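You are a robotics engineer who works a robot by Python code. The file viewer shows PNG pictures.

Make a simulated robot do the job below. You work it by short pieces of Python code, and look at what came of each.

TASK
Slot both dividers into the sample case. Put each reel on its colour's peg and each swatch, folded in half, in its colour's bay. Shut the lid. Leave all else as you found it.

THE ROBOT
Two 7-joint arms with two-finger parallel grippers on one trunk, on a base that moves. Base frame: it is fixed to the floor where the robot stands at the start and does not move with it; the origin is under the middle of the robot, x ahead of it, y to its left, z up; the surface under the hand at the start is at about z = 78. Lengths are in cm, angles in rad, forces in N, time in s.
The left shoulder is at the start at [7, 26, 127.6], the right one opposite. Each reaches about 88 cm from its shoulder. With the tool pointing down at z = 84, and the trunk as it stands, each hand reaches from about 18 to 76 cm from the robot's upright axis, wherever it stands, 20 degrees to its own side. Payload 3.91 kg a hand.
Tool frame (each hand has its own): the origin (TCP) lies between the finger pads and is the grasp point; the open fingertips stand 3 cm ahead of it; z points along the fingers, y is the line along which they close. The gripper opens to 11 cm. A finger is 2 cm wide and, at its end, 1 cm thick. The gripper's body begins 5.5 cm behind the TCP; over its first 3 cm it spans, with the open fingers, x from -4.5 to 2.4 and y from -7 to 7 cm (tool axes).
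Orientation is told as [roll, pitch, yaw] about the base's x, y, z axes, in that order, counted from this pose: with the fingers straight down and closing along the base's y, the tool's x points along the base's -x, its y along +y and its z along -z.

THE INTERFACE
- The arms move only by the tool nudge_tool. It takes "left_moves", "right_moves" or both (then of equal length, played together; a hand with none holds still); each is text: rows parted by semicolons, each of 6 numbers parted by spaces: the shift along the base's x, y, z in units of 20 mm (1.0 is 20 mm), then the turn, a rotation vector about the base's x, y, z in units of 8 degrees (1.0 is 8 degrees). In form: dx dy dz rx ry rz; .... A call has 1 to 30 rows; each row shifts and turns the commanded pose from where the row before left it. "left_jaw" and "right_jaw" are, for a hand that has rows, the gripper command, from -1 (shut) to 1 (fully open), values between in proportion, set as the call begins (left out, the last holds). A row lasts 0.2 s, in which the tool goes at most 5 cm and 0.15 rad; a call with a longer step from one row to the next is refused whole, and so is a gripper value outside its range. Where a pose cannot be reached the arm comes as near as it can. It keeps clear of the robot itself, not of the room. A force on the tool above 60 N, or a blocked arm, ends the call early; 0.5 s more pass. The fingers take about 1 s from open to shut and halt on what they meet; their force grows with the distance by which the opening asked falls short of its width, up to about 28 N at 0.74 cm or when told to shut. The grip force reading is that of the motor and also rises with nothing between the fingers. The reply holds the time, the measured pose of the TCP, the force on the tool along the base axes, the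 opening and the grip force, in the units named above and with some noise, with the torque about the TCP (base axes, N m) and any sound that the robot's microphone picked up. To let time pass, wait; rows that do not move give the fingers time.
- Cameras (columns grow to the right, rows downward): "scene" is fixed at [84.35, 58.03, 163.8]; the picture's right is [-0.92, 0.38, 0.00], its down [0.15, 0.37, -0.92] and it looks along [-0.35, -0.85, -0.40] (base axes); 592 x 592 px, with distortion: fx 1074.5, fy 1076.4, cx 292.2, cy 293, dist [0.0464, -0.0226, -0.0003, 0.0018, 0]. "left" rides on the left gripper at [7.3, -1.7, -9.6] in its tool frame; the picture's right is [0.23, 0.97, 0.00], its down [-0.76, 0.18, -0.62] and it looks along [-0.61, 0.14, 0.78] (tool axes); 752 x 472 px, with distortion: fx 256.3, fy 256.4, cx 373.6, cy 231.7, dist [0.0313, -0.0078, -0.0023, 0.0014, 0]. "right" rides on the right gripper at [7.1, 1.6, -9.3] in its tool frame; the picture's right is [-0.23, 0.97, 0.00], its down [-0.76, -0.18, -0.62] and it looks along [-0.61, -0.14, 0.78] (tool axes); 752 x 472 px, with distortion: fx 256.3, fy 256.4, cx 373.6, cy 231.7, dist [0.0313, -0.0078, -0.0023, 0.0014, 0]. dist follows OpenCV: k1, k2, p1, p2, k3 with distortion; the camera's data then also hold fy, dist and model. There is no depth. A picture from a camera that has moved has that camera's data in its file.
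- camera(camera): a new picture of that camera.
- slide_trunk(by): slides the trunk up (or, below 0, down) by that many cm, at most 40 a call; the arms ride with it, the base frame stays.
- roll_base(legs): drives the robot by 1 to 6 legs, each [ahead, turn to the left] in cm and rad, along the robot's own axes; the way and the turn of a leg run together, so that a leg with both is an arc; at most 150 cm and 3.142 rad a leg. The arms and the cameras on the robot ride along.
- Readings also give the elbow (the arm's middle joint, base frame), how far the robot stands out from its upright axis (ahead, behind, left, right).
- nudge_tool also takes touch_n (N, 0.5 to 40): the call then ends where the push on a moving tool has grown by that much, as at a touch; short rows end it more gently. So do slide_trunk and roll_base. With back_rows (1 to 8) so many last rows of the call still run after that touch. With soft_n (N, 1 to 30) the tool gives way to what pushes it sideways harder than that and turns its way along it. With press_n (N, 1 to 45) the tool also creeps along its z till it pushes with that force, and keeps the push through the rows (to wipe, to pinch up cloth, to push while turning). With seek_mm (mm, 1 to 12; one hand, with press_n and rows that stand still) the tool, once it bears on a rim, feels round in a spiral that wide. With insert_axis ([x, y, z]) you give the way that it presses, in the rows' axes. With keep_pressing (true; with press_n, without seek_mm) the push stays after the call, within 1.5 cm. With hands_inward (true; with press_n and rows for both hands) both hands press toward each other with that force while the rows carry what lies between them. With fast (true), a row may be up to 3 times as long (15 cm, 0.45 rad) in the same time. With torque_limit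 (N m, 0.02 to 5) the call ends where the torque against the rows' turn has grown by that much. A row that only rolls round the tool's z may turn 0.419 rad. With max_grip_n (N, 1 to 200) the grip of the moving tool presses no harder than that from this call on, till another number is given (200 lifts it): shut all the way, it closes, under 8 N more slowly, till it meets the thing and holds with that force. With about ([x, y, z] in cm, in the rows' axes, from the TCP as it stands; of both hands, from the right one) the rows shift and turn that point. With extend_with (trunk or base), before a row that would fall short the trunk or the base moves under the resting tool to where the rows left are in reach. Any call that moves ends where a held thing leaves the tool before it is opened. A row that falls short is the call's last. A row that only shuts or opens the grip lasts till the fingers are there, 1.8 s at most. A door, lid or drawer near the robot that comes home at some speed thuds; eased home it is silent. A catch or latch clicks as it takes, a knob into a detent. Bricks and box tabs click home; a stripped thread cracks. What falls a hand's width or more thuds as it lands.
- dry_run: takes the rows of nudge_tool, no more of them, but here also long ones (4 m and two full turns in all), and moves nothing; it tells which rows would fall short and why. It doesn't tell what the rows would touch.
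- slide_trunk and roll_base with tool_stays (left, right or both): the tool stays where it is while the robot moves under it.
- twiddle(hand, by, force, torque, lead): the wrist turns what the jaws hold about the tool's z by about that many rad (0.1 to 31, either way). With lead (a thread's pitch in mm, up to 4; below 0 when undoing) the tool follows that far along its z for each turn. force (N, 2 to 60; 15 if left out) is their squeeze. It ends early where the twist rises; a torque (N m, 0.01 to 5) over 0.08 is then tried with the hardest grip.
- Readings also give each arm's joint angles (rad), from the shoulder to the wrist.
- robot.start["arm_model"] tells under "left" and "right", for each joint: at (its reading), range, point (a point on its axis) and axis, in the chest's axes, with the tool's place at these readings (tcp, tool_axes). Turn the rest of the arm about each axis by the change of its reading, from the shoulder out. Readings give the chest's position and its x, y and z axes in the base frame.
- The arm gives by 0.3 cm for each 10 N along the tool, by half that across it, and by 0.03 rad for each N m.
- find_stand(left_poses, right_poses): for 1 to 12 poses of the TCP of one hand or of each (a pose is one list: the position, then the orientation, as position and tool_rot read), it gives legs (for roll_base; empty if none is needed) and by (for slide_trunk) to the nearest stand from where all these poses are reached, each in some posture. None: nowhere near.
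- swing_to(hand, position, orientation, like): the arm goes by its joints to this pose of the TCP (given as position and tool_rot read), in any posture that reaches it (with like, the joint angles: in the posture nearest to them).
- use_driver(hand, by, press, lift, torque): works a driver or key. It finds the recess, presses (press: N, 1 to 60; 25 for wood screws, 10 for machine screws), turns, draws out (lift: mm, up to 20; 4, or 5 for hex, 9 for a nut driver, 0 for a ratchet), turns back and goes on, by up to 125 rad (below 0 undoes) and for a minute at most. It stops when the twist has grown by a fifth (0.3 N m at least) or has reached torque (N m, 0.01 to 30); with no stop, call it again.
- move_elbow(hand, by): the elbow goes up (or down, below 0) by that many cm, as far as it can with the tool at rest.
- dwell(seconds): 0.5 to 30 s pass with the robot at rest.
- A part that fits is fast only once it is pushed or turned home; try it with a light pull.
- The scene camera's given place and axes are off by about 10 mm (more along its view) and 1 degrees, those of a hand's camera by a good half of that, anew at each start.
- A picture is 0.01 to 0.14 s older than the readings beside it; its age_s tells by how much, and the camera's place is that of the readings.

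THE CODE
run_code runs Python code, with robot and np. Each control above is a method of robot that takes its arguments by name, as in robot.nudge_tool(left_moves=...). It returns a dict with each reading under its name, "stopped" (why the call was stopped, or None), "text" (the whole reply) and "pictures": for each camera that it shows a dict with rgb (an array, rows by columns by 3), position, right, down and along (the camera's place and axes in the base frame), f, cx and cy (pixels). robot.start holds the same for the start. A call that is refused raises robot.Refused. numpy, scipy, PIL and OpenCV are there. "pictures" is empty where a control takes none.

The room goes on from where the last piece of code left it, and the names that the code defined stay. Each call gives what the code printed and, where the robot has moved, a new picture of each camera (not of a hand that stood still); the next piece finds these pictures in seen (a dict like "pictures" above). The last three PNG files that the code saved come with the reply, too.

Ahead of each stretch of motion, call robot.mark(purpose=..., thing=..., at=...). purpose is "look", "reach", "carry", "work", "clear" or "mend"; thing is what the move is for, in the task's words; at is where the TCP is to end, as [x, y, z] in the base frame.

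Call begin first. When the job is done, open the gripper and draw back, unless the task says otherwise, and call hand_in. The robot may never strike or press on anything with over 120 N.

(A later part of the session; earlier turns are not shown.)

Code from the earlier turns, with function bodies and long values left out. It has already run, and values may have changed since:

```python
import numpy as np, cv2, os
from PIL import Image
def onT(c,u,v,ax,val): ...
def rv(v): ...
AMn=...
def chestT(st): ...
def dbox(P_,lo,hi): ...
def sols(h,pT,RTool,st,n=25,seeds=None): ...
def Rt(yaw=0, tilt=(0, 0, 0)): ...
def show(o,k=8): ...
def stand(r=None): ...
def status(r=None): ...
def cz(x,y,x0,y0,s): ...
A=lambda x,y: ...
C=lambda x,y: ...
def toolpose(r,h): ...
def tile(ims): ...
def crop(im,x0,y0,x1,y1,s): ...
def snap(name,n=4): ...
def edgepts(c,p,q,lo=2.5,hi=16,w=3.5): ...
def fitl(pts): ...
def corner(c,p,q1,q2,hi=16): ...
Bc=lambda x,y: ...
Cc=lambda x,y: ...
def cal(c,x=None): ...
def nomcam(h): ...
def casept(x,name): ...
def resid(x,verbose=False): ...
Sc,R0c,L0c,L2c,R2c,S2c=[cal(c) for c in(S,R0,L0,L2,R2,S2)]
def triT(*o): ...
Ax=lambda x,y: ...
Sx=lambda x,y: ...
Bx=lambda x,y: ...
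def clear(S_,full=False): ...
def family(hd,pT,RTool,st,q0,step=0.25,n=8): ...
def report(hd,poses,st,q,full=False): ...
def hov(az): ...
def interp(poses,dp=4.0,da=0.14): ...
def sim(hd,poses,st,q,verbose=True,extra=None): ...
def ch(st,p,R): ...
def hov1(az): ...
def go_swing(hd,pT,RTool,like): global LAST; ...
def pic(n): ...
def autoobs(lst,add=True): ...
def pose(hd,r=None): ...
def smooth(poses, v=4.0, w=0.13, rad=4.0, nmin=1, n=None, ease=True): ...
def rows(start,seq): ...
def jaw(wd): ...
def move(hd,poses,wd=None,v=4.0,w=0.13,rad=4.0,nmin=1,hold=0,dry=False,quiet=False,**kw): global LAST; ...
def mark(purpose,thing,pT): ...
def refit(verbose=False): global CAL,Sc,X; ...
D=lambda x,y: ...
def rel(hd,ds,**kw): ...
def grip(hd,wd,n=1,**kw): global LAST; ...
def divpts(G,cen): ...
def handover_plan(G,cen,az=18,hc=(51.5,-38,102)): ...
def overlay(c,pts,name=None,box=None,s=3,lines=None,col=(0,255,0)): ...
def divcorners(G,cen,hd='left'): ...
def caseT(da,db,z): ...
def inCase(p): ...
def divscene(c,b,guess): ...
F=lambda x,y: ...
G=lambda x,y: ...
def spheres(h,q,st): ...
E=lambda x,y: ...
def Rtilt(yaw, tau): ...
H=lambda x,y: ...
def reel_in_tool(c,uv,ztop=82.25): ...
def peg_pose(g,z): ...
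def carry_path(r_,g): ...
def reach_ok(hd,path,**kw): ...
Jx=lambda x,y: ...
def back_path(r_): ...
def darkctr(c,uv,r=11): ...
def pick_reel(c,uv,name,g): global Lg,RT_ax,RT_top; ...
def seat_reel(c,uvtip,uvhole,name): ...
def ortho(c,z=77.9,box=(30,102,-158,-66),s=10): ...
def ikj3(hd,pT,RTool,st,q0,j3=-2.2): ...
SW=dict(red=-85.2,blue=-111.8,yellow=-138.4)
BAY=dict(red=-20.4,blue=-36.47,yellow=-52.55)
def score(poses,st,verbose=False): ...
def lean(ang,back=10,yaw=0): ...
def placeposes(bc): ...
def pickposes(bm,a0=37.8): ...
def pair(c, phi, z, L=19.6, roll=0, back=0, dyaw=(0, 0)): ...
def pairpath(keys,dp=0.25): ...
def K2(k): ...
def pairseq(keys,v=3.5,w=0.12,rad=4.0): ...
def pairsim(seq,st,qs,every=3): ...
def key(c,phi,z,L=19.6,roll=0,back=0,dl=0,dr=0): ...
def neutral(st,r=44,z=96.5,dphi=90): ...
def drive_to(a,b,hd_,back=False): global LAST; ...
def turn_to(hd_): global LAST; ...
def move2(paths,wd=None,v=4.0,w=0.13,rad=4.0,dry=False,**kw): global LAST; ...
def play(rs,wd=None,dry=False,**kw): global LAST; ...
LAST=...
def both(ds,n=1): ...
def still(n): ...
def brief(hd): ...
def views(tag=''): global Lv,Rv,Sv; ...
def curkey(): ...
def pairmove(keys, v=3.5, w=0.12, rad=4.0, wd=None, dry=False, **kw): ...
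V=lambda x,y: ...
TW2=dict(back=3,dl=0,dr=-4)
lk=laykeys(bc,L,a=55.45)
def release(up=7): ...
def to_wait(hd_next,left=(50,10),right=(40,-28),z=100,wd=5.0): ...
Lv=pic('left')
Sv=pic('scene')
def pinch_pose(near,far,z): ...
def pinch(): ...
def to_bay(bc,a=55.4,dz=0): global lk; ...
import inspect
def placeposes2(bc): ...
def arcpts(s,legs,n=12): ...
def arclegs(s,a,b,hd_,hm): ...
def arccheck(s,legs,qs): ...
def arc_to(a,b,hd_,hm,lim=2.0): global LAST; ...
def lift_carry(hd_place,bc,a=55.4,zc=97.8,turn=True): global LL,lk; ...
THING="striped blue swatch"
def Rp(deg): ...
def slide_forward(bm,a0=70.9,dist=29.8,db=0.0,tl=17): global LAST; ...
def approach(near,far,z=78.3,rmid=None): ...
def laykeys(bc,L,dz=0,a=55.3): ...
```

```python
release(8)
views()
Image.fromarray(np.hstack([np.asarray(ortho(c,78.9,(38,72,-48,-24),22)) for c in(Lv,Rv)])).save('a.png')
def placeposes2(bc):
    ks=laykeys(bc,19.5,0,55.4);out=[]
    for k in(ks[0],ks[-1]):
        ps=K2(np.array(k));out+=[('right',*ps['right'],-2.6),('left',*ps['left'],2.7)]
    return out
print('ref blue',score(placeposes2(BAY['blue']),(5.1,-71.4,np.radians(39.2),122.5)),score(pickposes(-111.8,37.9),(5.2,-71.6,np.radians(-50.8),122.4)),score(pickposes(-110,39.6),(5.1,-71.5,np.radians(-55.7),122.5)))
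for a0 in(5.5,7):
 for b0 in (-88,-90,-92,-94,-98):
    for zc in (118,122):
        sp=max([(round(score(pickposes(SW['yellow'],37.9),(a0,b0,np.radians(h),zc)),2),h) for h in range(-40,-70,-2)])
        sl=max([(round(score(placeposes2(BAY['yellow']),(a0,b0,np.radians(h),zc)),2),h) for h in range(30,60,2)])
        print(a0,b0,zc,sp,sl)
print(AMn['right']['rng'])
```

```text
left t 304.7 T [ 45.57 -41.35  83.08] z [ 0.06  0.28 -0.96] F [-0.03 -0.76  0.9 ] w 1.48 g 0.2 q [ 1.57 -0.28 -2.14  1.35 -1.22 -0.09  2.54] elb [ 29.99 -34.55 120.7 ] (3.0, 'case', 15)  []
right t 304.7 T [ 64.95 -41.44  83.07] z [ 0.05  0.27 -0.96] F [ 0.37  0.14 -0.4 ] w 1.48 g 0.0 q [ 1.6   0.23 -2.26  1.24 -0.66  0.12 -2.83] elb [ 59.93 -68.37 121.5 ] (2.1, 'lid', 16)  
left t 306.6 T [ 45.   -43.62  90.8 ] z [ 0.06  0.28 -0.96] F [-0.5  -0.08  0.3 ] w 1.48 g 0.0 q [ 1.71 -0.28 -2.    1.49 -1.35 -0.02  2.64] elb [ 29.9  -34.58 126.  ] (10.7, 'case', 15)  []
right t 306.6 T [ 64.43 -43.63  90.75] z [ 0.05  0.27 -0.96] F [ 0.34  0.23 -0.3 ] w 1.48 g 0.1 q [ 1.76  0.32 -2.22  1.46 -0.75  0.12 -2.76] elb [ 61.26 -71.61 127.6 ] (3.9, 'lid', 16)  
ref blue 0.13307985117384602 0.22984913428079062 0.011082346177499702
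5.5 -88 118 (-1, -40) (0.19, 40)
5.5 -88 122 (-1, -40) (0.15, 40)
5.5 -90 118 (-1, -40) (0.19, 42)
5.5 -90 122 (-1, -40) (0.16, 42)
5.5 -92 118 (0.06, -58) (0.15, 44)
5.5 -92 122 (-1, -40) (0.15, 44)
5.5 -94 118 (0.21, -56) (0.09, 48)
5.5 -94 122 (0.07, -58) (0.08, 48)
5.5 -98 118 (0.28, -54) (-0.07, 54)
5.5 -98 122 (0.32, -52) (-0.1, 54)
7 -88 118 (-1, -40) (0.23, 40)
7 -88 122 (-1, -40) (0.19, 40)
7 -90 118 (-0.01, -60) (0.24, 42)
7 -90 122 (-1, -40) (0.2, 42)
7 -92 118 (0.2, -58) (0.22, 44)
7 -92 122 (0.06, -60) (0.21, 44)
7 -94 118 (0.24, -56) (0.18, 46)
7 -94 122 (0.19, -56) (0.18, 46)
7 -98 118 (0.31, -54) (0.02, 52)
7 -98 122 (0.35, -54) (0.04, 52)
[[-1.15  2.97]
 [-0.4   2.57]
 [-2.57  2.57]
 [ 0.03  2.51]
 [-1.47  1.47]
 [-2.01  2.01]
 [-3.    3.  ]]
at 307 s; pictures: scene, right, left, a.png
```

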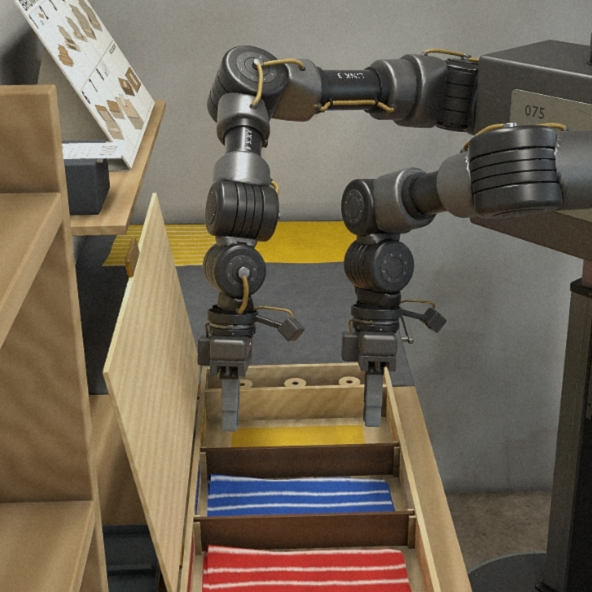

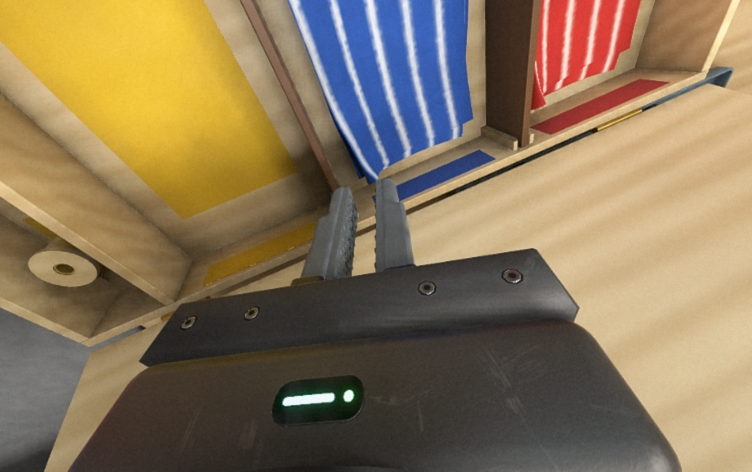

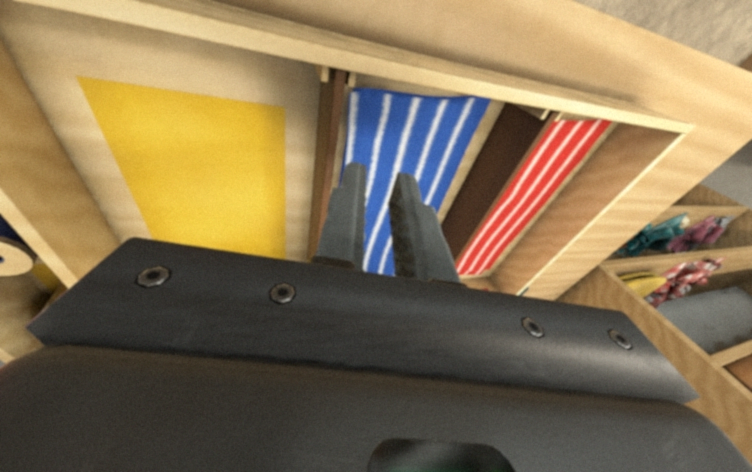

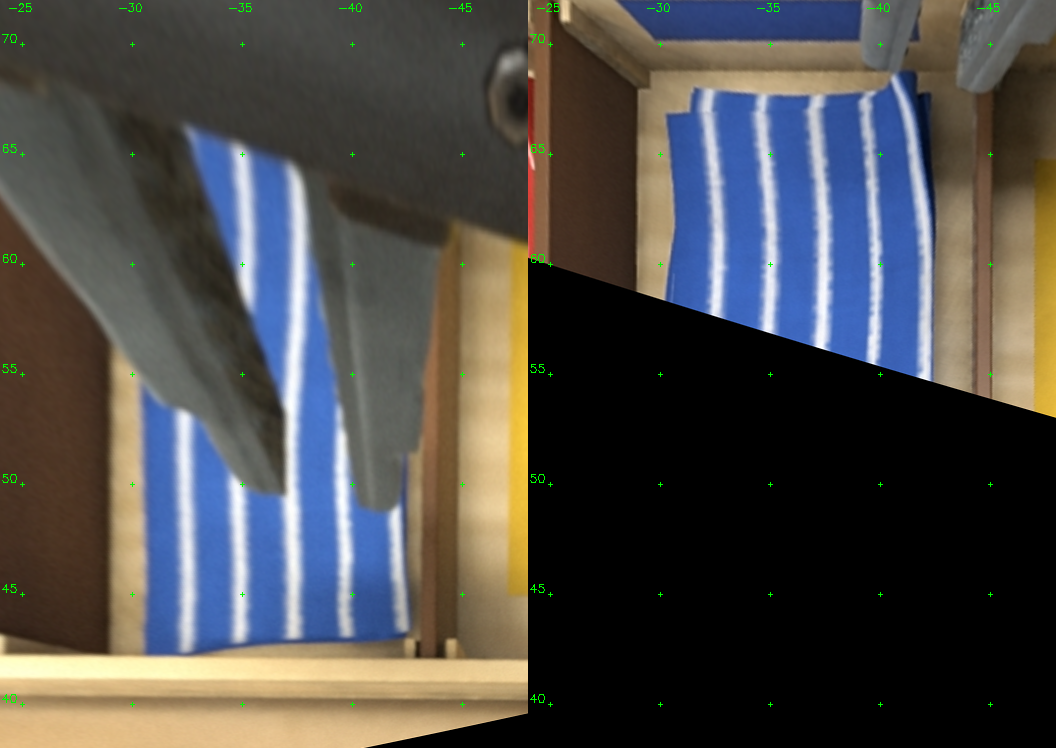

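```python
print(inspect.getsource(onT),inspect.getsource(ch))
Image.fromarray(crop(Sv['rgb'],400,440,592,592,5)).save('a.png')
g=Sv['rgb'].astype(float).mean(2)
for u in(460,480,500,520,535):
    col=g[470:520,u-4:u+5].mean(1);v=470+int(np.argmin(np.diff(col)))+0.5;print(u,v,onT(Sc,u,v,2,0.0))
def evalpose(k,a0,b0,zc,h0,h1,j3s=(-1.9,-2.2)):
    st=(a0,b0,np.radians(h0),zc);r,psi,dphi,z=k
    c=ch(st,(r*np.cos(np.radians(psi)),r*np.sin(np.radians(psi)),0),np.eye(3))[0];ps=K2(np.array(key(c[:2],h0+dphi,z)));res={};mm=9;qq={}
    for j3 in j3s:
        for hd,j7 in(('left',1.3),('right',-1.3)):
            q,m=ikj3(hd,*ps[hd],st,[1.9,0.2,-2.2,1.8,-0.9,0.2,j7],j3);qq[hd]=q
            if j3==-2.2:mm=min(mm,m)
            for h in np.linspace(h0,h1,22):
                s=spheres(hd,q,(a0,b0,np.radians(h),zc))
                res['elb_b']=min(res.get('elb_b',0),s[:,1].min())
                for n,v in clear(s,True).items():res[n]=min(res.get(n,99),v[0])
    return round(mm,2),{k:round(v,1) for k,v in res.items()}
for r in(44,50):
  for psi in(0,8,16):
    for dphi in(60,75,90):
      for z in(97.8,104):
        print(r,psi,dphi,z,evalpose((r,psi,dphi,z),6.5,-94,119,-56,47))
```

```text
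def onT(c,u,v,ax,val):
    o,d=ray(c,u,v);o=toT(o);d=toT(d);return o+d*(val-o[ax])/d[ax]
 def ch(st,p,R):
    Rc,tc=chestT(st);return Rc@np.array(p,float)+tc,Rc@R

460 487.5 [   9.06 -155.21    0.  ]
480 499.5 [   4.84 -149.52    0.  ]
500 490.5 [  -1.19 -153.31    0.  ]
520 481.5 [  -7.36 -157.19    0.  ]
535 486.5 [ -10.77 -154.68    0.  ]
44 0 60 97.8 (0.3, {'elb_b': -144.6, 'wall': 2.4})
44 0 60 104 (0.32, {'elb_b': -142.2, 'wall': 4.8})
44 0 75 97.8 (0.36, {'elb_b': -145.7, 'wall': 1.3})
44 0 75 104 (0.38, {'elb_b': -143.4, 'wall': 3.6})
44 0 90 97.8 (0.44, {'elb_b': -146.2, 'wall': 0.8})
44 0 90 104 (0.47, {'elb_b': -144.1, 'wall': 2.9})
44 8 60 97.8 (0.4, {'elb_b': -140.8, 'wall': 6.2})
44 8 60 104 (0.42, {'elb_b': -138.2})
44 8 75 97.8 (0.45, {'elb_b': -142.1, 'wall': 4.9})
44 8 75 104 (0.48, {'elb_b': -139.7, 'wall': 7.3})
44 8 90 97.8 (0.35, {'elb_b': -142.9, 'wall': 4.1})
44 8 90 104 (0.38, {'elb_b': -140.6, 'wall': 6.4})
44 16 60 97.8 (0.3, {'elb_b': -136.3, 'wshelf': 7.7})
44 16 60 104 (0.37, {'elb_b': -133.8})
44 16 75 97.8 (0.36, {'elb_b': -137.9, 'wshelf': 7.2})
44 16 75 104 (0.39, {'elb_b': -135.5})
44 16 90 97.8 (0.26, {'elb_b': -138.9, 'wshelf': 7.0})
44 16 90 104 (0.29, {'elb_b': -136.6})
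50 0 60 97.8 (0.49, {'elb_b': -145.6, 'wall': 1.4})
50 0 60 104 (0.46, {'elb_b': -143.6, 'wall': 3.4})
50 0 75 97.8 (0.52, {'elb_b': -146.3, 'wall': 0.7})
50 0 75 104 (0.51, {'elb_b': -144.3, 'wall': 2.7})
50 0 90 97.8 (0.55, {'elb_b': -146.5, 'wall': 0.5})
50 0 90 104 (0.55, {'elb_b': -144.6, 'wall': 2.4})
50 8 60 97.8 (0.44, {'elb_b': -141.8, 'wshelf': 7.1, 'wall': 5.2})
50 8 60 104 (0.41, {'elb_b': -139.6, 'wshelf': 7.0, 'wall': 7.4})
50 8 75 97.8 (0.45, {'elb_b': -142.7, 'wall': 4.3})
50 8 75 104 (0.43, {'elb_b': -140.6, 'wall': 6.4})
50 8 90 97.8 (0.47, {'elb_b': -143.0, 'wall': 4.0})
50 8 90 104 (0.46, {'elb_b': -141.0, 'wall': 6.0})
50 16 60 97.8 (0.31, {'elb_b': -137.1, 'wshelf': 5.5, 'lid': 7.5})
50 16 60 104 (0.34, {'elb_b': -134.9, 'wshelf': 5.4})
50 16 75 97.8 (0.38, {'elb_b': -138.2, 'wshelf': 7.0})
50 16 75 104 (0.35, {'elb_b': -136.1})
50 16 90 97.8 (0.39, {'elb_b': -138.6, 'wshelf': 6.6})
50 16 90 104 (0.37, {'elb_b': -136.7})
at 307 s; pictures: a.png
```

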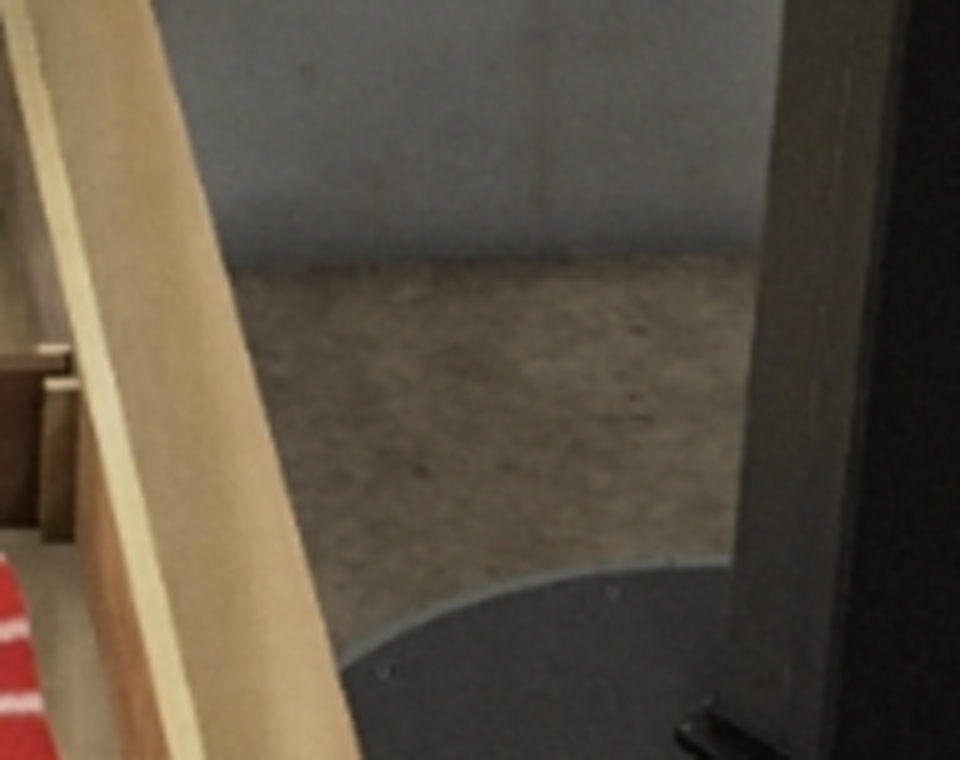

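```python
def carrykey(st,r=45,psi=14,dphi=80,z=99.5,L=19.6):
    c=ch(st,(r*np.cos(np.radians(psi)),r*np.sin(np.radians(psi)),0),np.eye(3))[0];return key(c[:2],np.degrees(st[2])+dphi,z,L)
print('blue ref');score(placeposes2(BAY['blue']),(5.1,-71.4,np.radians(39.2),122.5),True)
for b0,h in((-93.5,45),(-93.5,47),(-93.5,49)):
    print(b0,h);score(placeposes2(BAY['yellow']),(6.0,b0,np.radians(h),118),True)
for h in(-55,-57,-59):
    print(h);score(pickposes(-138.2,37.9),(6.0,-93.5,np.radians(h),118),True)
for h in(-56,-59,-62,-66):
    o=[]
    for tl in(0,10,17,22):
        R=Rp(tl);q,m=ikj3('left',np.array([70.6,-137,78.3])-3*R[:,2],R,(6,-93.5,np.radians(h),118),[1.5,0.1,-2.2,0.9,-1,0.3,0.2]);o.append((tl,round(m,2),round(q[3],2)))
    print(h,o,round(score(pickposes(-134,39),(6,-93.5,np.radians(h),118)),2))
print(evalpose((45,14,80,99.5),6,-93.5,118,-58,48))
```

```text
blue ref
    right [ 64.99 -26.97  99.02] [ 1.75 -0.04 -2.2   0.8  -0.72  0.45 -2.81] 0.19 [ 53.41 -60.35 127.31] {'lid': (4.6, 16)}
    left [ 45.49 -26.9   99.02] [ 1.94 -0.09 -2.2   1.49 -1.24  0.09  2.39] 0.22 [ 25.43 -29.   134.31] {}
    right [ 64.99 -41.43  82.78] [ 1.57  0.24 -2.2   1.22 -0.7   0.1  -2.87] 0.13 [ 60.06 -68.69 120.56] {'case': (2.7, 15), 'lid': (1.9, 16)}
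    left [ 45.49 -41.36  82.78] [ 1.59 -0.31 -2.2   1.36 -1.16 -0.05  2.57] 0.19 [ 30.16 -35.13 121.42] {'case': (2.7, 15)}
-93.5 45
    right [ 64.99 -43.05  99.02] [ 1.75 -0.1  -2.2   0.53 -0.85  0.59 -2.89] 0.08 [ 50.99 -76.17 122.98] {'lid': (4.6, 16)}
    left [ 45.49 -42.98  99.02] [ 1.98 -0.12 -2.2   1.3  -1.23  0.18  2.14] 0.23 [ 22.12 -50.46 131.33] {}
    right [ 64.99 -57.51  82.78] [ 1.65  0.26 -2.2   1.22 -0.75  0.15 -2.78] 0.22 [ 60.79 -85.76 119.19] {'case': (2.7, 15), 'lid': (1.9, 16)}
    left [ 45.49 -57.44  82.78] [ 1.7  -0.29 -2.2   1.34 -1.12  0.04  2.43] 0.22 [ 26.98 -54.48 120.8 ] {'case': (2.7, 15)}
-93.5 47
    right [ 64.99 -43.05  99.02] [ 1.79 -0.01 -2.2   0.7  -0.81  0.52 -2.82] 0.19 [ 53.15 -76.93 124.55] {'lid': (4.6, 16)}
    left [ 45.49 -42.98  99.02] [ 1.98 -0.17 -2.2   1.24 -1.23  0.2   2.1 ] 0.24 [ 21.78 -51.36 130.88] {}
    right [ 64.99 -57.51  82.78] [ 1.66  0.32 -2.2   1.27 -0.75  0.12 -2.76] 0.24 [ 61.7  -85.65 119.46] {'case': (2.7, 15), 'lid': (1.9, 16)}
    left [ 45.49 -57.44  82.78] [ 1.69 -0.33 -2.2   1.29 -1.12  0.06  2.39] 0.13 [ 26.32 -55.22 120.5 ] {'case': (2.7, 15)}
-93.5 49
    right [ 64.99 -43.05  99.02] [ 1.82  0.07 -2.2   0.81 -0.79  0.47 -2.77] 0.23 [ 54.68 -77.28 125.55] {'lid': (4.6, 16)}
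    left [ 45.49 -42.98  99.02] [ 1.97 -0.22 -2.2   1.18 -1.22  0.22  2.07] 0.24 [ 21.47 -52.3  130.37] {}
    right [ 64.99 -57.51  82.78] [ 1.67  0.37 -2.2   1.32 -0.76  0.09 -2.75] 0.25 [ 62.57 -85.54 119.68] {'case': (2.7, 15), 'lid': (1.9, 16)}
    left [ 45.49 -57.44  82.78] [ 1.69 -0.38 -2.2   1.24 -1.12  0.07  2.35] 0.05 [ 25.67 -56.   120.15] {'case': (2.7, 15)}
-55
    left (60.2, -138.2, 80.9) [ 1.52  0.02 -2.2   0.6  -1.13  0.47  0.1 ] 0.15 [  51.48 -116.23  114.13] {}
    right (40.6, -138.2, 80.9) [ 1.61 -0.23 -2.2   1.06 -1.01  0.34 -1.16] 0.33 [  18.72 -137.38  117.75] {}
    left (60.2, -138.2, 96) [ 1.81  0.07 -2.2   0.82 -1.28  0.59  0.14] 0.19 [  52.86 -114.68  125.33] {}
    right (40.6, -138.2, 96) [ 1.97 -0.21 -2.2   1.25 -0.99  0.58 -1.03] 0.39 [  16.82 -136.45  130.39] {}
-57
    left (60.2, -138.2, 80.9) [ 1.55  0.11 -2.2   0.75 -1.09  0.43  0.18] 0.3 [  53.6  -116.03  115.38] {}
    right (40.6, -138.2, 80.9) [ 1.6  -0.29 -2.2   0.98 -1.03  0.36 -1.2 ] 0.22 [  18.47 -136.15  117.17] {}
    left (60.2, -138.2, 96) [ 1.84  0.15 -2.2   0.93 -1.24  0.56  0.21] 0.22 [  54.36 -114.45  126.23] {}
    right (40.6, -138.2, 96) [ 1.96 -0.26 -2.2   1.19 -1.    0.61 -1.06] 0.29 [  16.65 -135.42  129.86] {}
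-59
    left (60.2, -138.2, 80.9) [ 1.57  0.18 -2.2   0.86 -1.07  0.39  0.24] 0.4 [  55.16 -116.04  116.22] {}
    right (40.6, -138.2, 80.9) [ 1.58 -0.35 -2.2   0.89 -1.06  0.39 -1.26] 0.11 [  18.27 -134.79  116.49] {}
    left (60.2, -138.2, 96) [ 1.86  0.22 -2.2   1.02 -1.23  0.53  0.26] 0.24 [  55.62 -114.36  126.89] {}
    right (40.6, -138.2, 96) [ 1.95 -0.31 -2.2   1.12 -1.02  0.63 -1.1 ] 0.18 [  16.53 -134.36  129.25] {}
-56 [(0, -1, 0.1), (10, -1, -0.0), (17, 0.01, 0.46), (22, 0.16, 0.61)] 0.16
-59 [(0, -1, 0.27), (10, 0.04, 0.49), (17, 0.26, 0.71), (22, 0.34, 0.79)] 0.0
-62 [(0, -1, 0.43), (10, 0.28, 0.73), (17, 0.36, 0.86), (22, 0.34, 0.92)] -0.17
-66 [(0, 0.21, 0.66), (10, 0.38, 0.91), (17, 0.36, 1.01), (22, 0.34, 1.06)] -0.48
(0.39, {'elb_b': -138.2})
at 307 s; pictures: none, as the robot has not moved
```

```python
THING="plain yellow swatch"
mark("reach",THING,(60.2,-138.8,81.3))
def to_carry(z=99.5,wd=5.0,**kw):
    c,phi,L=curkey();k0=key(c[:2],phi%360,c[2],L,roll=16,**TW2);kn=carrykey(stand(),z=z,**kw)
    km=list(np.array(k0)*0.75+np.array(kn)*0.25);km[3]=k0[3]+0.55*(z-k0[3])
    pairsim(pairseq([k0,km,kn]),stand(),{hd:LAST[hd+'_joint angles'] for hd in('left','right')},6)
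    pairmove([k0,km,kn],wd=wd,v=4.2,w=0.14)
to_carry(103.5)
LAST=robot.slide_trunk(by=-4.4)
status()
s=stand();qs={hd:LAST[hd+'_joint angles'] for hd in('left','right')}
for hm in(10,0,-10,-20):arccheck(s,arclegs(s,6.0,-93.5,-57.3,hm),qs)
```

```text
0 [ 54.08 -42.53 177.76  89.12]  ok [ 1.73 -0.23 -1.97  1.56 -1.34 -0.01  2.62] ok [ 1.79  0.32 -2.2   1.49 -0.78  0.11 -2.7 ] 4.5
6 [ 42.06 -38.63 145.68  99.41]  ok [ 1.95  0.28 -1.85  2.07 -1.29  0.12  2.06] ok [ 1.98  0.16 -1.97  1.8  -1.15  0.2  -1.77] 4.6
11 [ 32.14 -35.4  119.17 103.5 ]  ok [ 2.05  0.54 -1.88  2.11 -1.31  0.33  1.38] ok [ 2.02 -0.02 -1.76  1.87 -1.25  0.38 -1.06] 4.6
{('right', 'lid'): (4.9, 16, 0)} arm-arm 4.5
left t 309.1 T [ 27.4  -26.83 106.47] z [-0.  0. -1.] F [ 0.15 -0.69  0.6 ] w 4.98 g 0.1 q [ 2.12  0.51 -1.98  2.11 -1.22  0.34  1.38] elb [  7.3  -15.42 139.3 ] (29.1, 'case', 17)  []
right t 309.1 T [ 36.87 -43.92 106.49] z [-0.  0. -1.] F [ 0.11 -0.28 -0.3 ] w 4.98 g 0.0 q [ 2.02 -0.02 -1.76  1.87 -1.24  0.37 -1.06] elb [ 51.17 -62.69 138.6 ] (20.4, 'wshelf', 6)  
t 310.2 stopped None stand [  5.1  -71.45  39.17 118.04]
left T [ 27.36 -26.87 102.19] z [-0.  0. -1.] y [ 0.87  0.49 -0.  ] F [-0.21 -0.29  0.7 ] w 4.98 g 0.1 
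    q [ 2.13  0.51 -1.99  2.11 -1.21  0.35  1.39] elb [  7.24 -15.55 135.2 ] (25.1, 'case', 17)
right T [ 36.93 -43.95 102.18] z [-0.  0. -1.] y [0.87 0.49 0.  ] F [ 0.2  -0.25 -0.4 ] w 4.98 g 0.1 
    q [ 2.03 -0.02 -1.77  1.87 -1.23  0.38 -1.06] elb [ 51.11 -62.82 134.4 ] (20.5, 'wshelf', 6)
legs [[-26.87921868160082, -0.5091006425395104], [29.01848977842912, -1.1746065865921838]] amax 6.0 amin -19.1 end [  6.01 -93.5   -1.   118.04] {('right', 'wall'): (6.9, 6, -57)}
legs [[-25.859502549721245, -0.6836335677389433], [29.463410721980473, -1.0000736613927508]] amax 6.0 amin -18.8 end [  6.   -93.5   -1.   118.04] {('right', 'wall'): (6.9, 6, -57)}
legs [[-24.68538852961052, -0.8581664929383763], [29.745343046815513, -0.8255407361933178]] amax 6.0 amin -18.1 end [  6.   -93.5   -1.   118.04] {('right', 'wall'): (6.9, 6, -57)}
legs [[-23.352616073604743, -1.0326994181378093], [29.869483288542078, -0.6510078109938848]] amax 6.0 amin -16.9 end [  6.   -93.5   -1.   118.04] {('right', 'wall'): (6.9, 6, -57)}
at 310 s; pictures: scene, right, left
```

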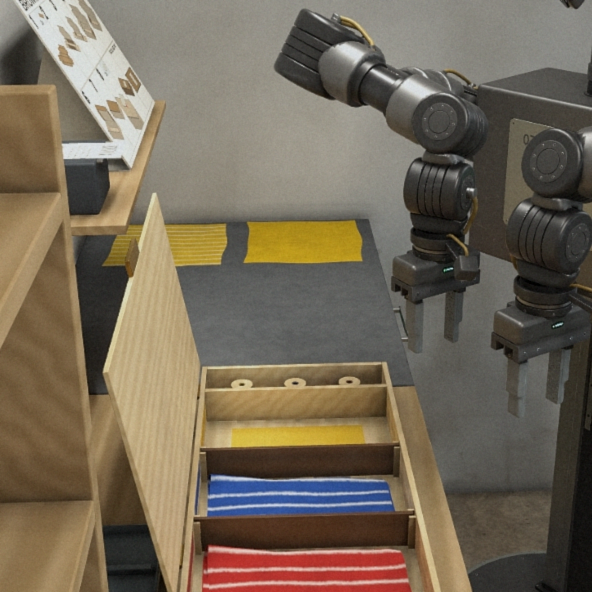

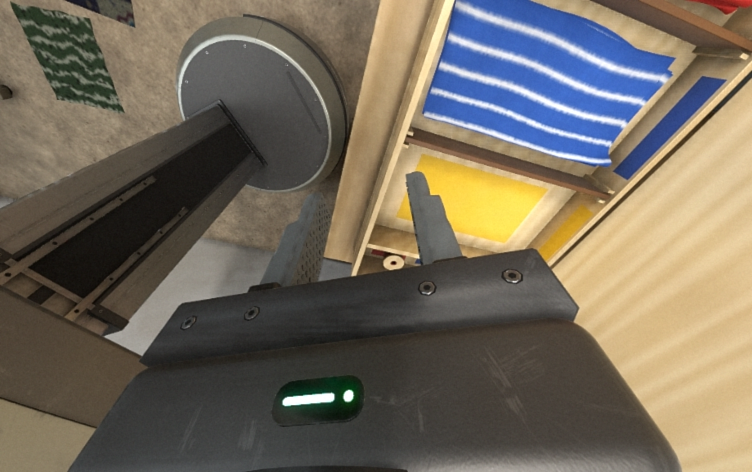

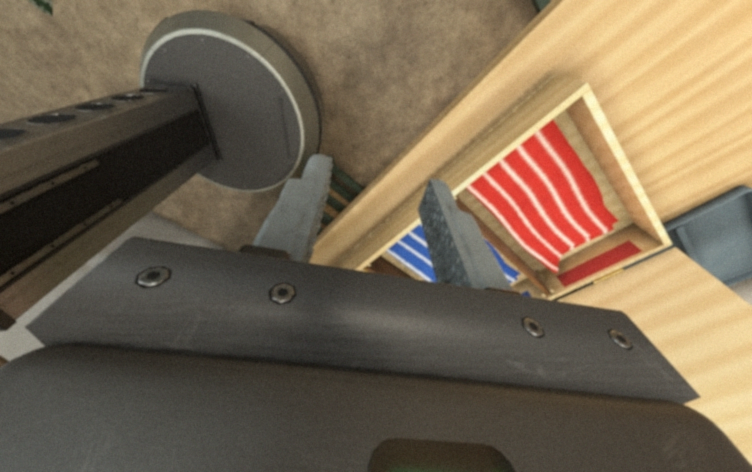

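```python
views()
for uv in((122,111),(57,98),(92,25),(15,7),(134,26)):print(uv,onT(Rv,*uv,2,0.0))
print(onT(Lv,52,13,2,0.0))
for hm in(10,0,-10,-20,-30):
    P=np.array(arcpts(s,arclegs(s,6.0,-93.5,-57.3,hm)));print(hm,P[12],P[P[:,0].argmin()])
Image.fromarray(np.asarray(ortho(Rv,0,(-100,50,-170,0),5))).save('a.png')
```

```text
(122, 111) [-53.61 -91.32   0.  ]
(57, 98) [-76.01 -93.29  -0.  ]
(92, 25) [-55.02 -64.18   0.  ]
(15, 7) [-77.54 -65.95   0.  ]
(134, 26) [-41.72 -60.44   0.  ]
[-56.51 -91.07   0.  ]
10 [-19.08 -82.52   0.17 118.04] [-19.08 -82.52   0.17 118.04]
0 [-18.8  -79.96  -0.   118.04] [-18.8  -79.96  -0.   118.04]
-10 [-18.07 -77.48  -0.17 118.04] [-18.07 -77.48  -0.17 118.04]
-20 [-16.92 -75.17  -0.35 118.04] [-16.92 -75.17  -0.35 118.04]
-30 [-15.4  -73.1   -0.52 118.04] [-15.4  -73.1   -0.52 118.04]
at 310 s; pictures: a.png
```

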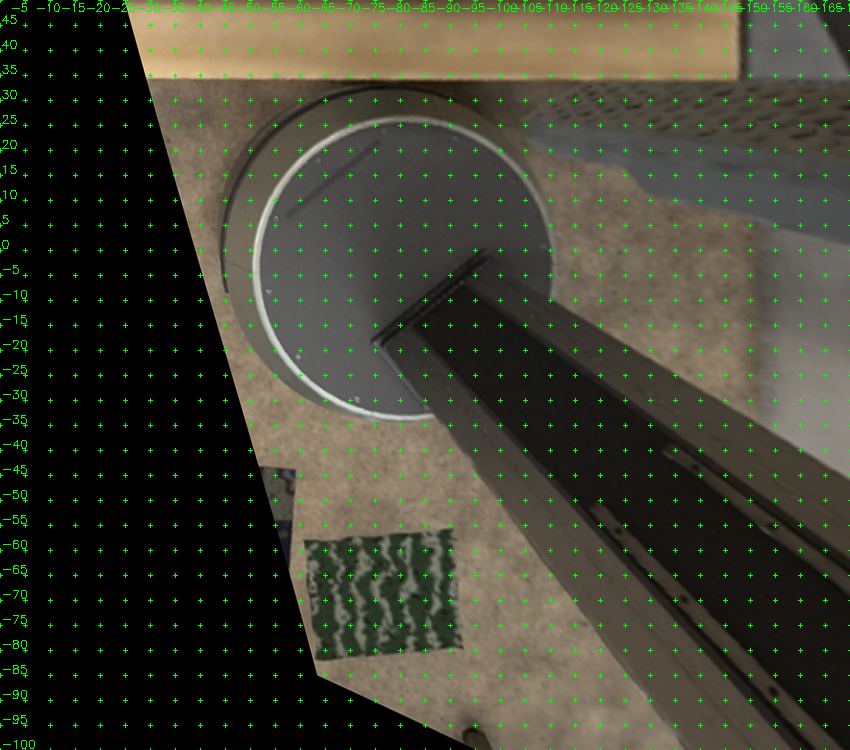

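```python
arc_to(6.0,-93.5,-57.3,15)
status()
views()
Image.fromarray(np.hstack([np.asarray(ortho(c,77.95,(30,72,-158,-120),14)) for c in(Lv,Rv,Sv)])).save('a.png')
```

```text
legs [[-27.332217365151237, -0.42183417993979394], [28.73294356629044, -1.2618730491919001]] amax 6.0 amin -19.1 end [  6.01 -93.5   -1.   118.04] {('right', 'wall'): (6.9, 6, -57)}
stand 6.813117402971279 -93.06621047003757 -55.77539961814849 118.05 None
t 315.7 stopped None stand [  6.81 -93.07 -55.78 118.05]
left T [  49.27 -119.12  102.09] z [ 0.    0.01 -1.  ] y [ 0.41 -0.91 -0.  ] F [-0.3  -0.33  0.8 ] w 4.98 g 0.0 
    q [ 2.12  0.51 -1.99  2.11 -1.22  0.35  1.39] elb [ 62.31 -99.96 135.1 ] (9.2, 'wshelf', 6)
right T [  31.38 -127.14  102.08] z [ 0.  0. -1.] y [ 0.4  -0.91 -0.  ] F [-0.18 -0.39 -0.2 ] w 4.98 g 0.2 
    q [ 2.03 -0.01 -1.77  1.87 -1.23  0.38 -1.05] elb [  11.33 -139.66  134.3 ] (7.3, 'wall', 6)
at 316 s; pictures: scene, right, left, a.png
```

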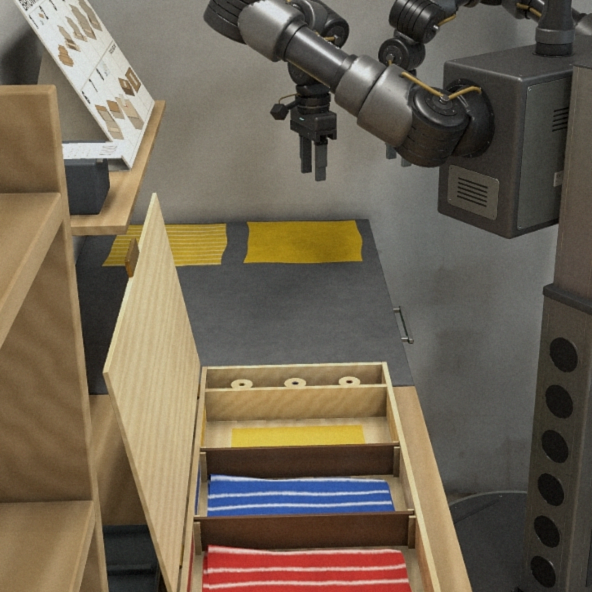

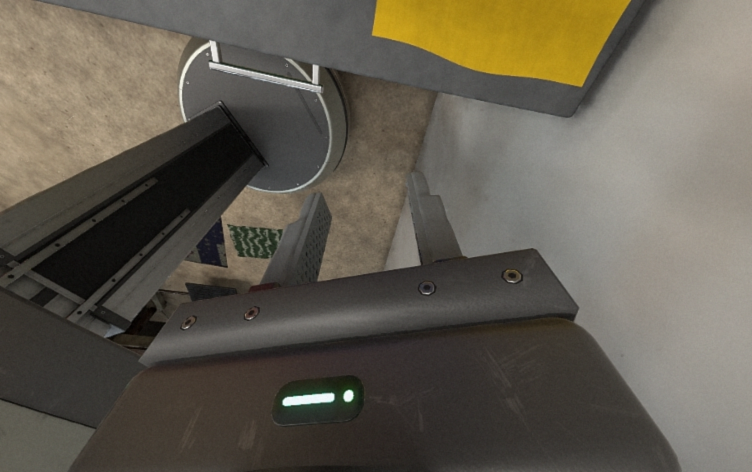

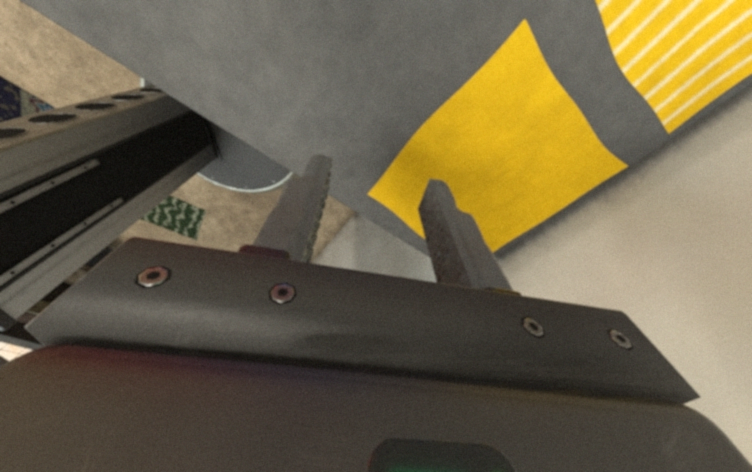

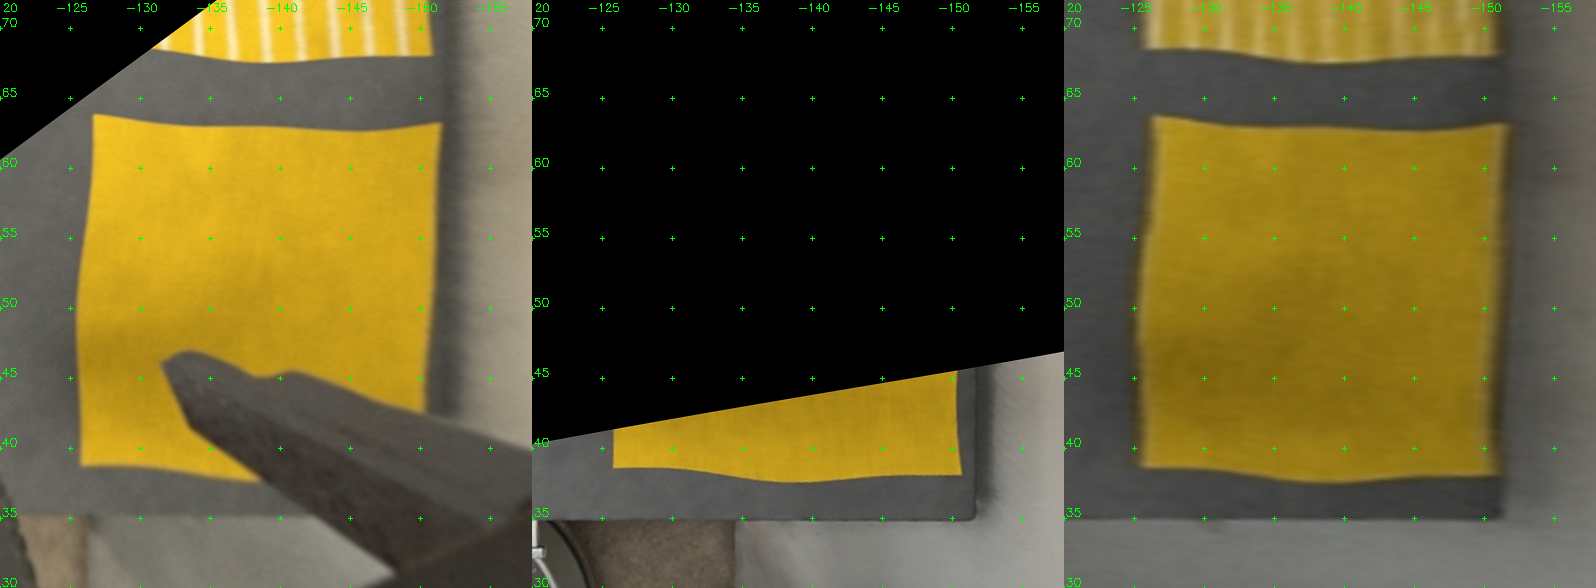

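```python
c,phi,L=curkey();k0=key(c[:2],phi,c[2],L);kp=pinch_pose((40.5,-138.15),(60.1,-138.85),78.3);ku=list(kp);ku[3]=84
print(k0,kp)
qs=pairsim(pairseq([k0,ku,kp],rad=2.5),stand(),{hd:LAST[hd+'_joint angles'] for hd in('left','right')},2)
pairmove([k0,ku,kp],v=3.5,rad=2.5,dry=True)
```

```text
[40.33199757883358, -123.11299626207551, 24.163002732524397, 99.0850404998305, 19.603647003873924, 0, 0, 0, 0] [50.3, -138.5, -2.0454084888871944, 78.3, 19.612496016570663, 0, 0, 0, 0]
0 [  40.94 -124.05   22.56   98.16]  ok [ 2.1   0.5  -2.01  2.06 -1.21  0.33  1.31] ok [ 2.01 -0.02 -1.79  1.84 -1.23  0.36 -1.06] 4.6
2 [  43.26 -127.63   16.46   94.65]  ok [ 2.01  0.43 -2.07  1.83 -1.17  0.3   1.05] ok [ 1.94 -0.04 -1.86  1.72 -1.21  0.32 -1.07] 4.6
4 [  45.71 -131.41   10.02   90.95]  ok [ 1.92  0.33 -2.14  1.56 -1.12  0.33  0.79] ok [ 1.86 -0.07 -1.93  1.56 -1.19  0.29 -1.08] 4.6
6 [  48.17 -135.21    3.55   87.22]  ok [ 1.82  0.2  -2.24  1.23 -1.06  0.42  0.52] ok [ 1.78 -0.12 -2.    1.36 -1.16  0.3  -1.11] 4.6
8 [  50.23 -138.4    -1.87   82.63]  ok [ 1.68  0.04 -2.38  0.84 -0.98  0.59  0.31] ok [ 1.68 -0.19 -2.08  1.14 -1.13  0.31 -1.15] 4.6
10 [  50.3  -138.5    -2.05   78.3 ]  ok [ 1.59  0.01 -2.42  0.74 -0.93  0.6   0.29] ok [ 1.6  -0.21 -2.13  1.06 -1.08  0.29 -1.17] 4.6
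{('right', 'wall'): (6.7, 6, 2), ('left', 'wall'): (7.7, 17, 9)} arm-arm 4.6
11 every row is in reach
at 316 s; pictures: scene
```

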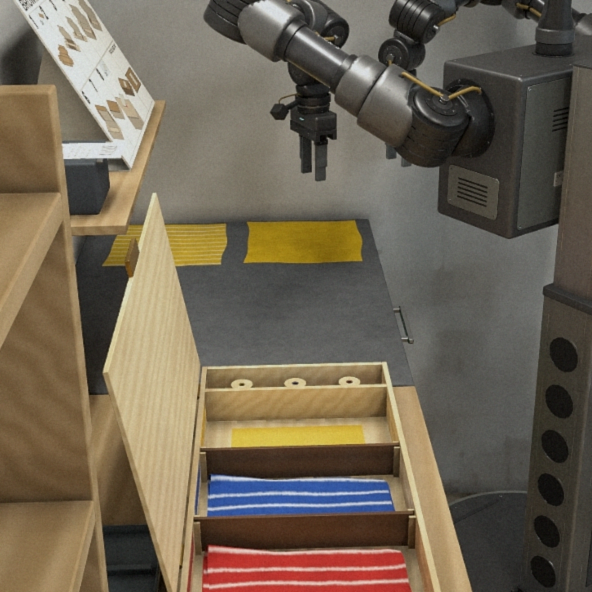

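```python
mark("reach",THING,(60.1,-138.85,81.3))
pairmove([k0,ku,kp],v=3.5,rad=2.5)
print(LAST['text'][LAST['text'].find('stands out'):][:60])
views()
Image.fromarray(np.hstack([np.asarray(ortho(c,77.95,(30,72,-158,-120),14)) for c in(Lv,Rv)])).save('a.png')
```

```text
left t 318.4 T [  60.08 -138.81   81.31] z [ 0. -0. -1.] F [-0.15 -0.16  0.7 ] w 4.98 g 0.2 q [ 1.55  0.01 -2.29  0.66 -1.06  0.53  0.17] elb [  51.96 -116.46  115.2 ] (7.7, 'wall', 17)  []
right t 318.4 T [  40.51 -138.06   81.28] z [ 0.  0. -1.] F [-0.08 -0.35 -0.4 ] w 4.98 g 0.0 q [ 1.59 -0.21 -2.12  1.06 -1.08  0.28 -1.18] elb [  18.41 -137.75  117.3 ] (8.5, 'wall', 17)  
stands out: [74.0, 28.0, 33.0, 33.0]
chest position: [-26.39
at 318 s; pictures: scene, right, left, a.png
```

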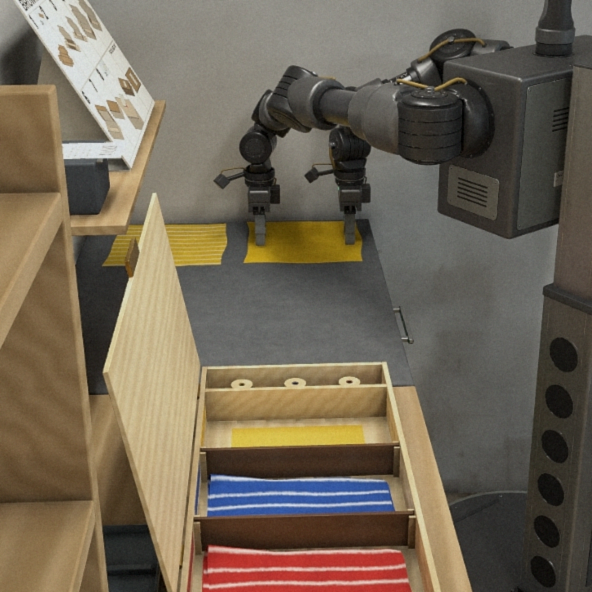

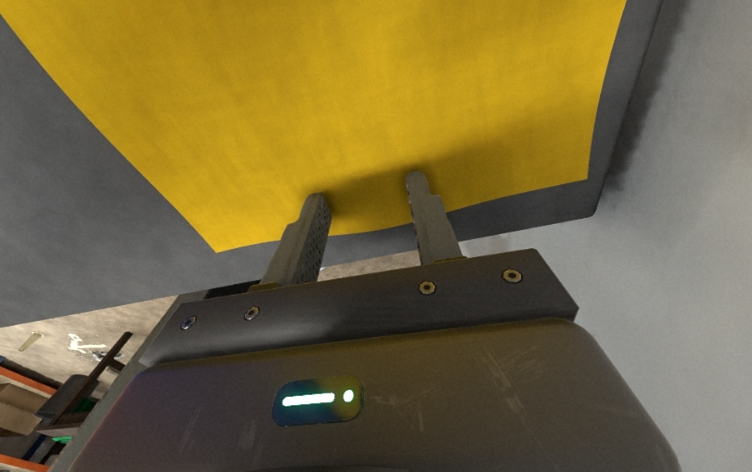

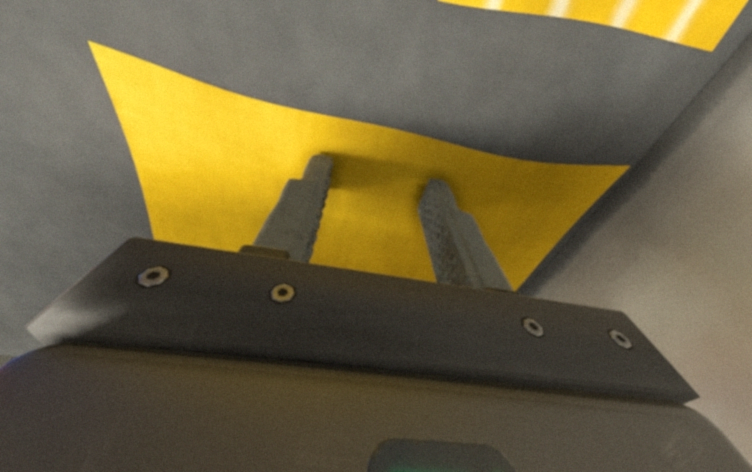

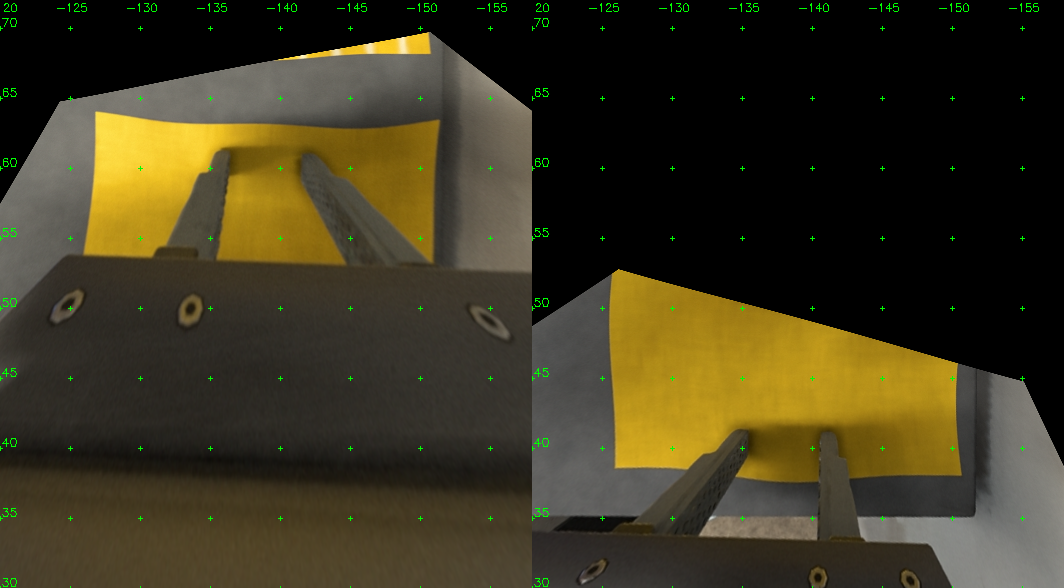

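```python
def turn_safe(hd_,lim=3.0):
    s=stand();qs={hd:LAST[hd+'_joint angles'] for hd in('left','right')};legs=[[0,np.radians(hd_)-s[2]]];arccheck(s,legs,qs)
    assert min(clear(spheres(hd,np.array(qs[hd]),st))[0] for st in arcpts(s,legs,30) for hd in qs)>lim
    turn_to(hd_)
def lift_carry2(hd_place,bc):
    global LL
    c,phi,L=curkey();LL=min(L,19.6)-0.05;print('L',L)
    k0=key(c[:2],phi,c[2],L);k1=key(c[:2],phi,92.5,LL);kn=carrykey(stand(),z=99.0,L=LL)
    pairsim(pairseq([k0,k1,kn]),stand(),{hd:LAST[hd+'_joint angles'] for hd in('left','right')},20)
    mark("carry",THING,(45.5,bc-4.9,83))
    pairmove([k0,k1,kn],v=3.2)
    assert LAST['left_grip_width']>0.08 and LAST['right_grip_width']>0.08
    turn_safe(hd_place)
pinch()
assert LAST['left_grip_width']>0.08 and LAST['right_grip_width']>0.08
lift_carry2(46,BAY['yellow'])
c,phi,L_=curkey();kn=key(c[:2],phi,c[2],LL);lk=laykeys(BAY['yellow'],LL,0,55.4)
qs=pairsim(pairseq([kn,lk[0]])+pairseq(lk,v=1.5,rad=1.25),stand(),{hd:LAST[hd+'_joint angles'] for hd in('left','right')},4)
```

```text
left t 319.5 T [  60.1  -138.83   81.08] z [ 0. -0. -1.] F [-0.13 -0.8   5.1 ] w 4.98 g 0.0 q [ 1.54  0.01 -2.3   0.64 -1.06  0.54  0.16] elb [  51.68 -116.57  114.9 ] (7.7, 'wall', 17)  []
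right t 319.5 T [  40.51 -138.08   81.1 ] z [ 0. -0. -1.] F [ 0.12 -0.6   4.5 ] w 4.98 g 0.1 q [ 1.59 -0.21 -2.13  1.05 -1.08  0.28 -1.18] elb [  18.47 -137.62  117.1 ] (8.4, 'table', 16)  
left t 324.7 T [  60.05 -138.81   81.08] z [ 0. -0. -1.] F [ 0.06 -0.73  4.5 ] w 0.2 g 3.6 q [ 1.54  0.01 -2.29  0.65 -1.06  0.53  0.16] elb [  51.77 -116.53  114.9 ] (7.8, 'wall', 17)  []
right t 324.7 T [  40.53 -138.05   81.09] z [ 0.  0. -1.] F [-0.73  1.65  6.1 ] w 0.18 g 27.7 q [ 1.59 -0.21 -2.13  1.04 -1.08  0.29 -1.18] elb [  18.56 -137.58  117.1 ] (8.3, 'table', 17)  
L 19.549821585246878
0 [  50.3  -138.43   -2.27   79.81]  ok [ 1.58  0.02 -2.28  0.68 -1.08  0.54  0.16] ok [ 1.62 -0.2  -2.11  1.08 -1.1   0.29 -1.17] 4.6
11 [  40.3  -122.89   24.22   99.  ]  ok [ 1.96  0.55 -1.73  2.1  -1.44  0.3   1.37] ok [ 2.01 -0.02 -1.75  1.87 -1.26  0.37 -1.06] 4.5
{('left', 'wall'): (7.7, 17, 0), ('right', 'wall'): (7.1, 6, 8), ('left', 'wshelf'): (7.3, 6, 11)} arm-arm 4.5
left t 327.8 T [  49.27 -118.88  101.77] z [-0.01 -0.   -1.  ] F [ 0.59 -0.42  0.7 ] w 0.2 g 2.6 q [ 2.1   0.53 -1.97  2.12 -1.23  0.33  1.39] elb [ 62.78 -99.78 134.4 ] (8.7, 'wshelf', 6)  []
right t 327.8 T [  31.35 -126.93  101.78] z [ 0.   -0.01 -1.  ] F [ 0.19  0.07 -0.5 ] w 0.18 g 28.5 q [ 2.05 -0.03 -1.81  1.89 -1.18  0.38 -1.04] elb [  11.53 -139.05  135.  ] (7.9, 'wall', 6)  
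legs [[0, 1.7764130177104673]] amax 6.8 amin 6.8 end [  6.82 -93.02   0.8  118.08] {('right', 'wall'): (7.9, 6, -56)}
stand 6.75212473907172 -92.96094939009613 46.280254234780834 118.09 None
0 [ 30.19 -53.41 128.71  98.67]  ok [ 2.09  0.51 -1.97  2.1  -1.23  0.31  1.43] ok [ 2.06 -0.02 -1.84  1.85 -1.18  0.37 -1.13] 4.5
4 [ 39.62 -49.05 147.81  97.79]  ok [ 2.04  0.37 -1.97  1.94 -1.22  0.15  1.74] ok [ 2.04  0.02 -2.04  1.58 -1.09  0.29 -1.75] 4.5
8 [ 49.53 -44.46 167.91  96.85]  ok [ 1.98  0.11 -2.    1.63 -1.29  0.06  2.02] ok [ 1.96  0.04 -2.21  1.2  -0.85  0.33 -2.35] 4.6
12 [ 55.4  -41.8  179.8   95.58]  ok [ 1.92 -0.11 -2.07  1.28 -1.34  0.08  2.1 ] ok [ 1.83 -0.01 -2.32  0.82 -0.66  0.53 -2.65] 4.6
16 [ 55.4  -45.01 179.8   91.56]  ok [ 1.85 -0.15 -2.07  1.33 -1.33  0.02  2.2 ] ok [ 1.81  0.1  -2.29  1.03 -0.63  0.36 -2.64] 4.6
20 [ 55.4  -49.82 179.8   88.39]  ok [ 1.8  -0.22 -2.06  1.37 -1.34 -0.02  2.32] ok [ 1.81  0.23 -2.28  1.26 -0.6   0.21 -2.63] 4.6
24 [ 55.4  -53.65 179.8   83.97]  ok [ 1.71 -0.29 -2.08  1.35 -1.33 -0.06  2.39] ok [ 1.77  0.3  -2.31  1.37 -0.56  0.11 -2.64] 4.6
28 [ 55.4  -56.65 179.8   79.9 ]  ok [ 1.63 -0.27 -2.07  1.32 -1.25 -0.05  2.37] ok [ 1.72  0.26 -2.36  1.33 -0.62  0.16 -2.65] 4.6
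{('right', 'lid'): (1.9, 16, 28), ('left', 'case'): (2.7, 15, 28), ('right', 'case'): (2.7, 15, 28)} arm-arm 4.5
at 333 s; pictures: scene, right, left
```

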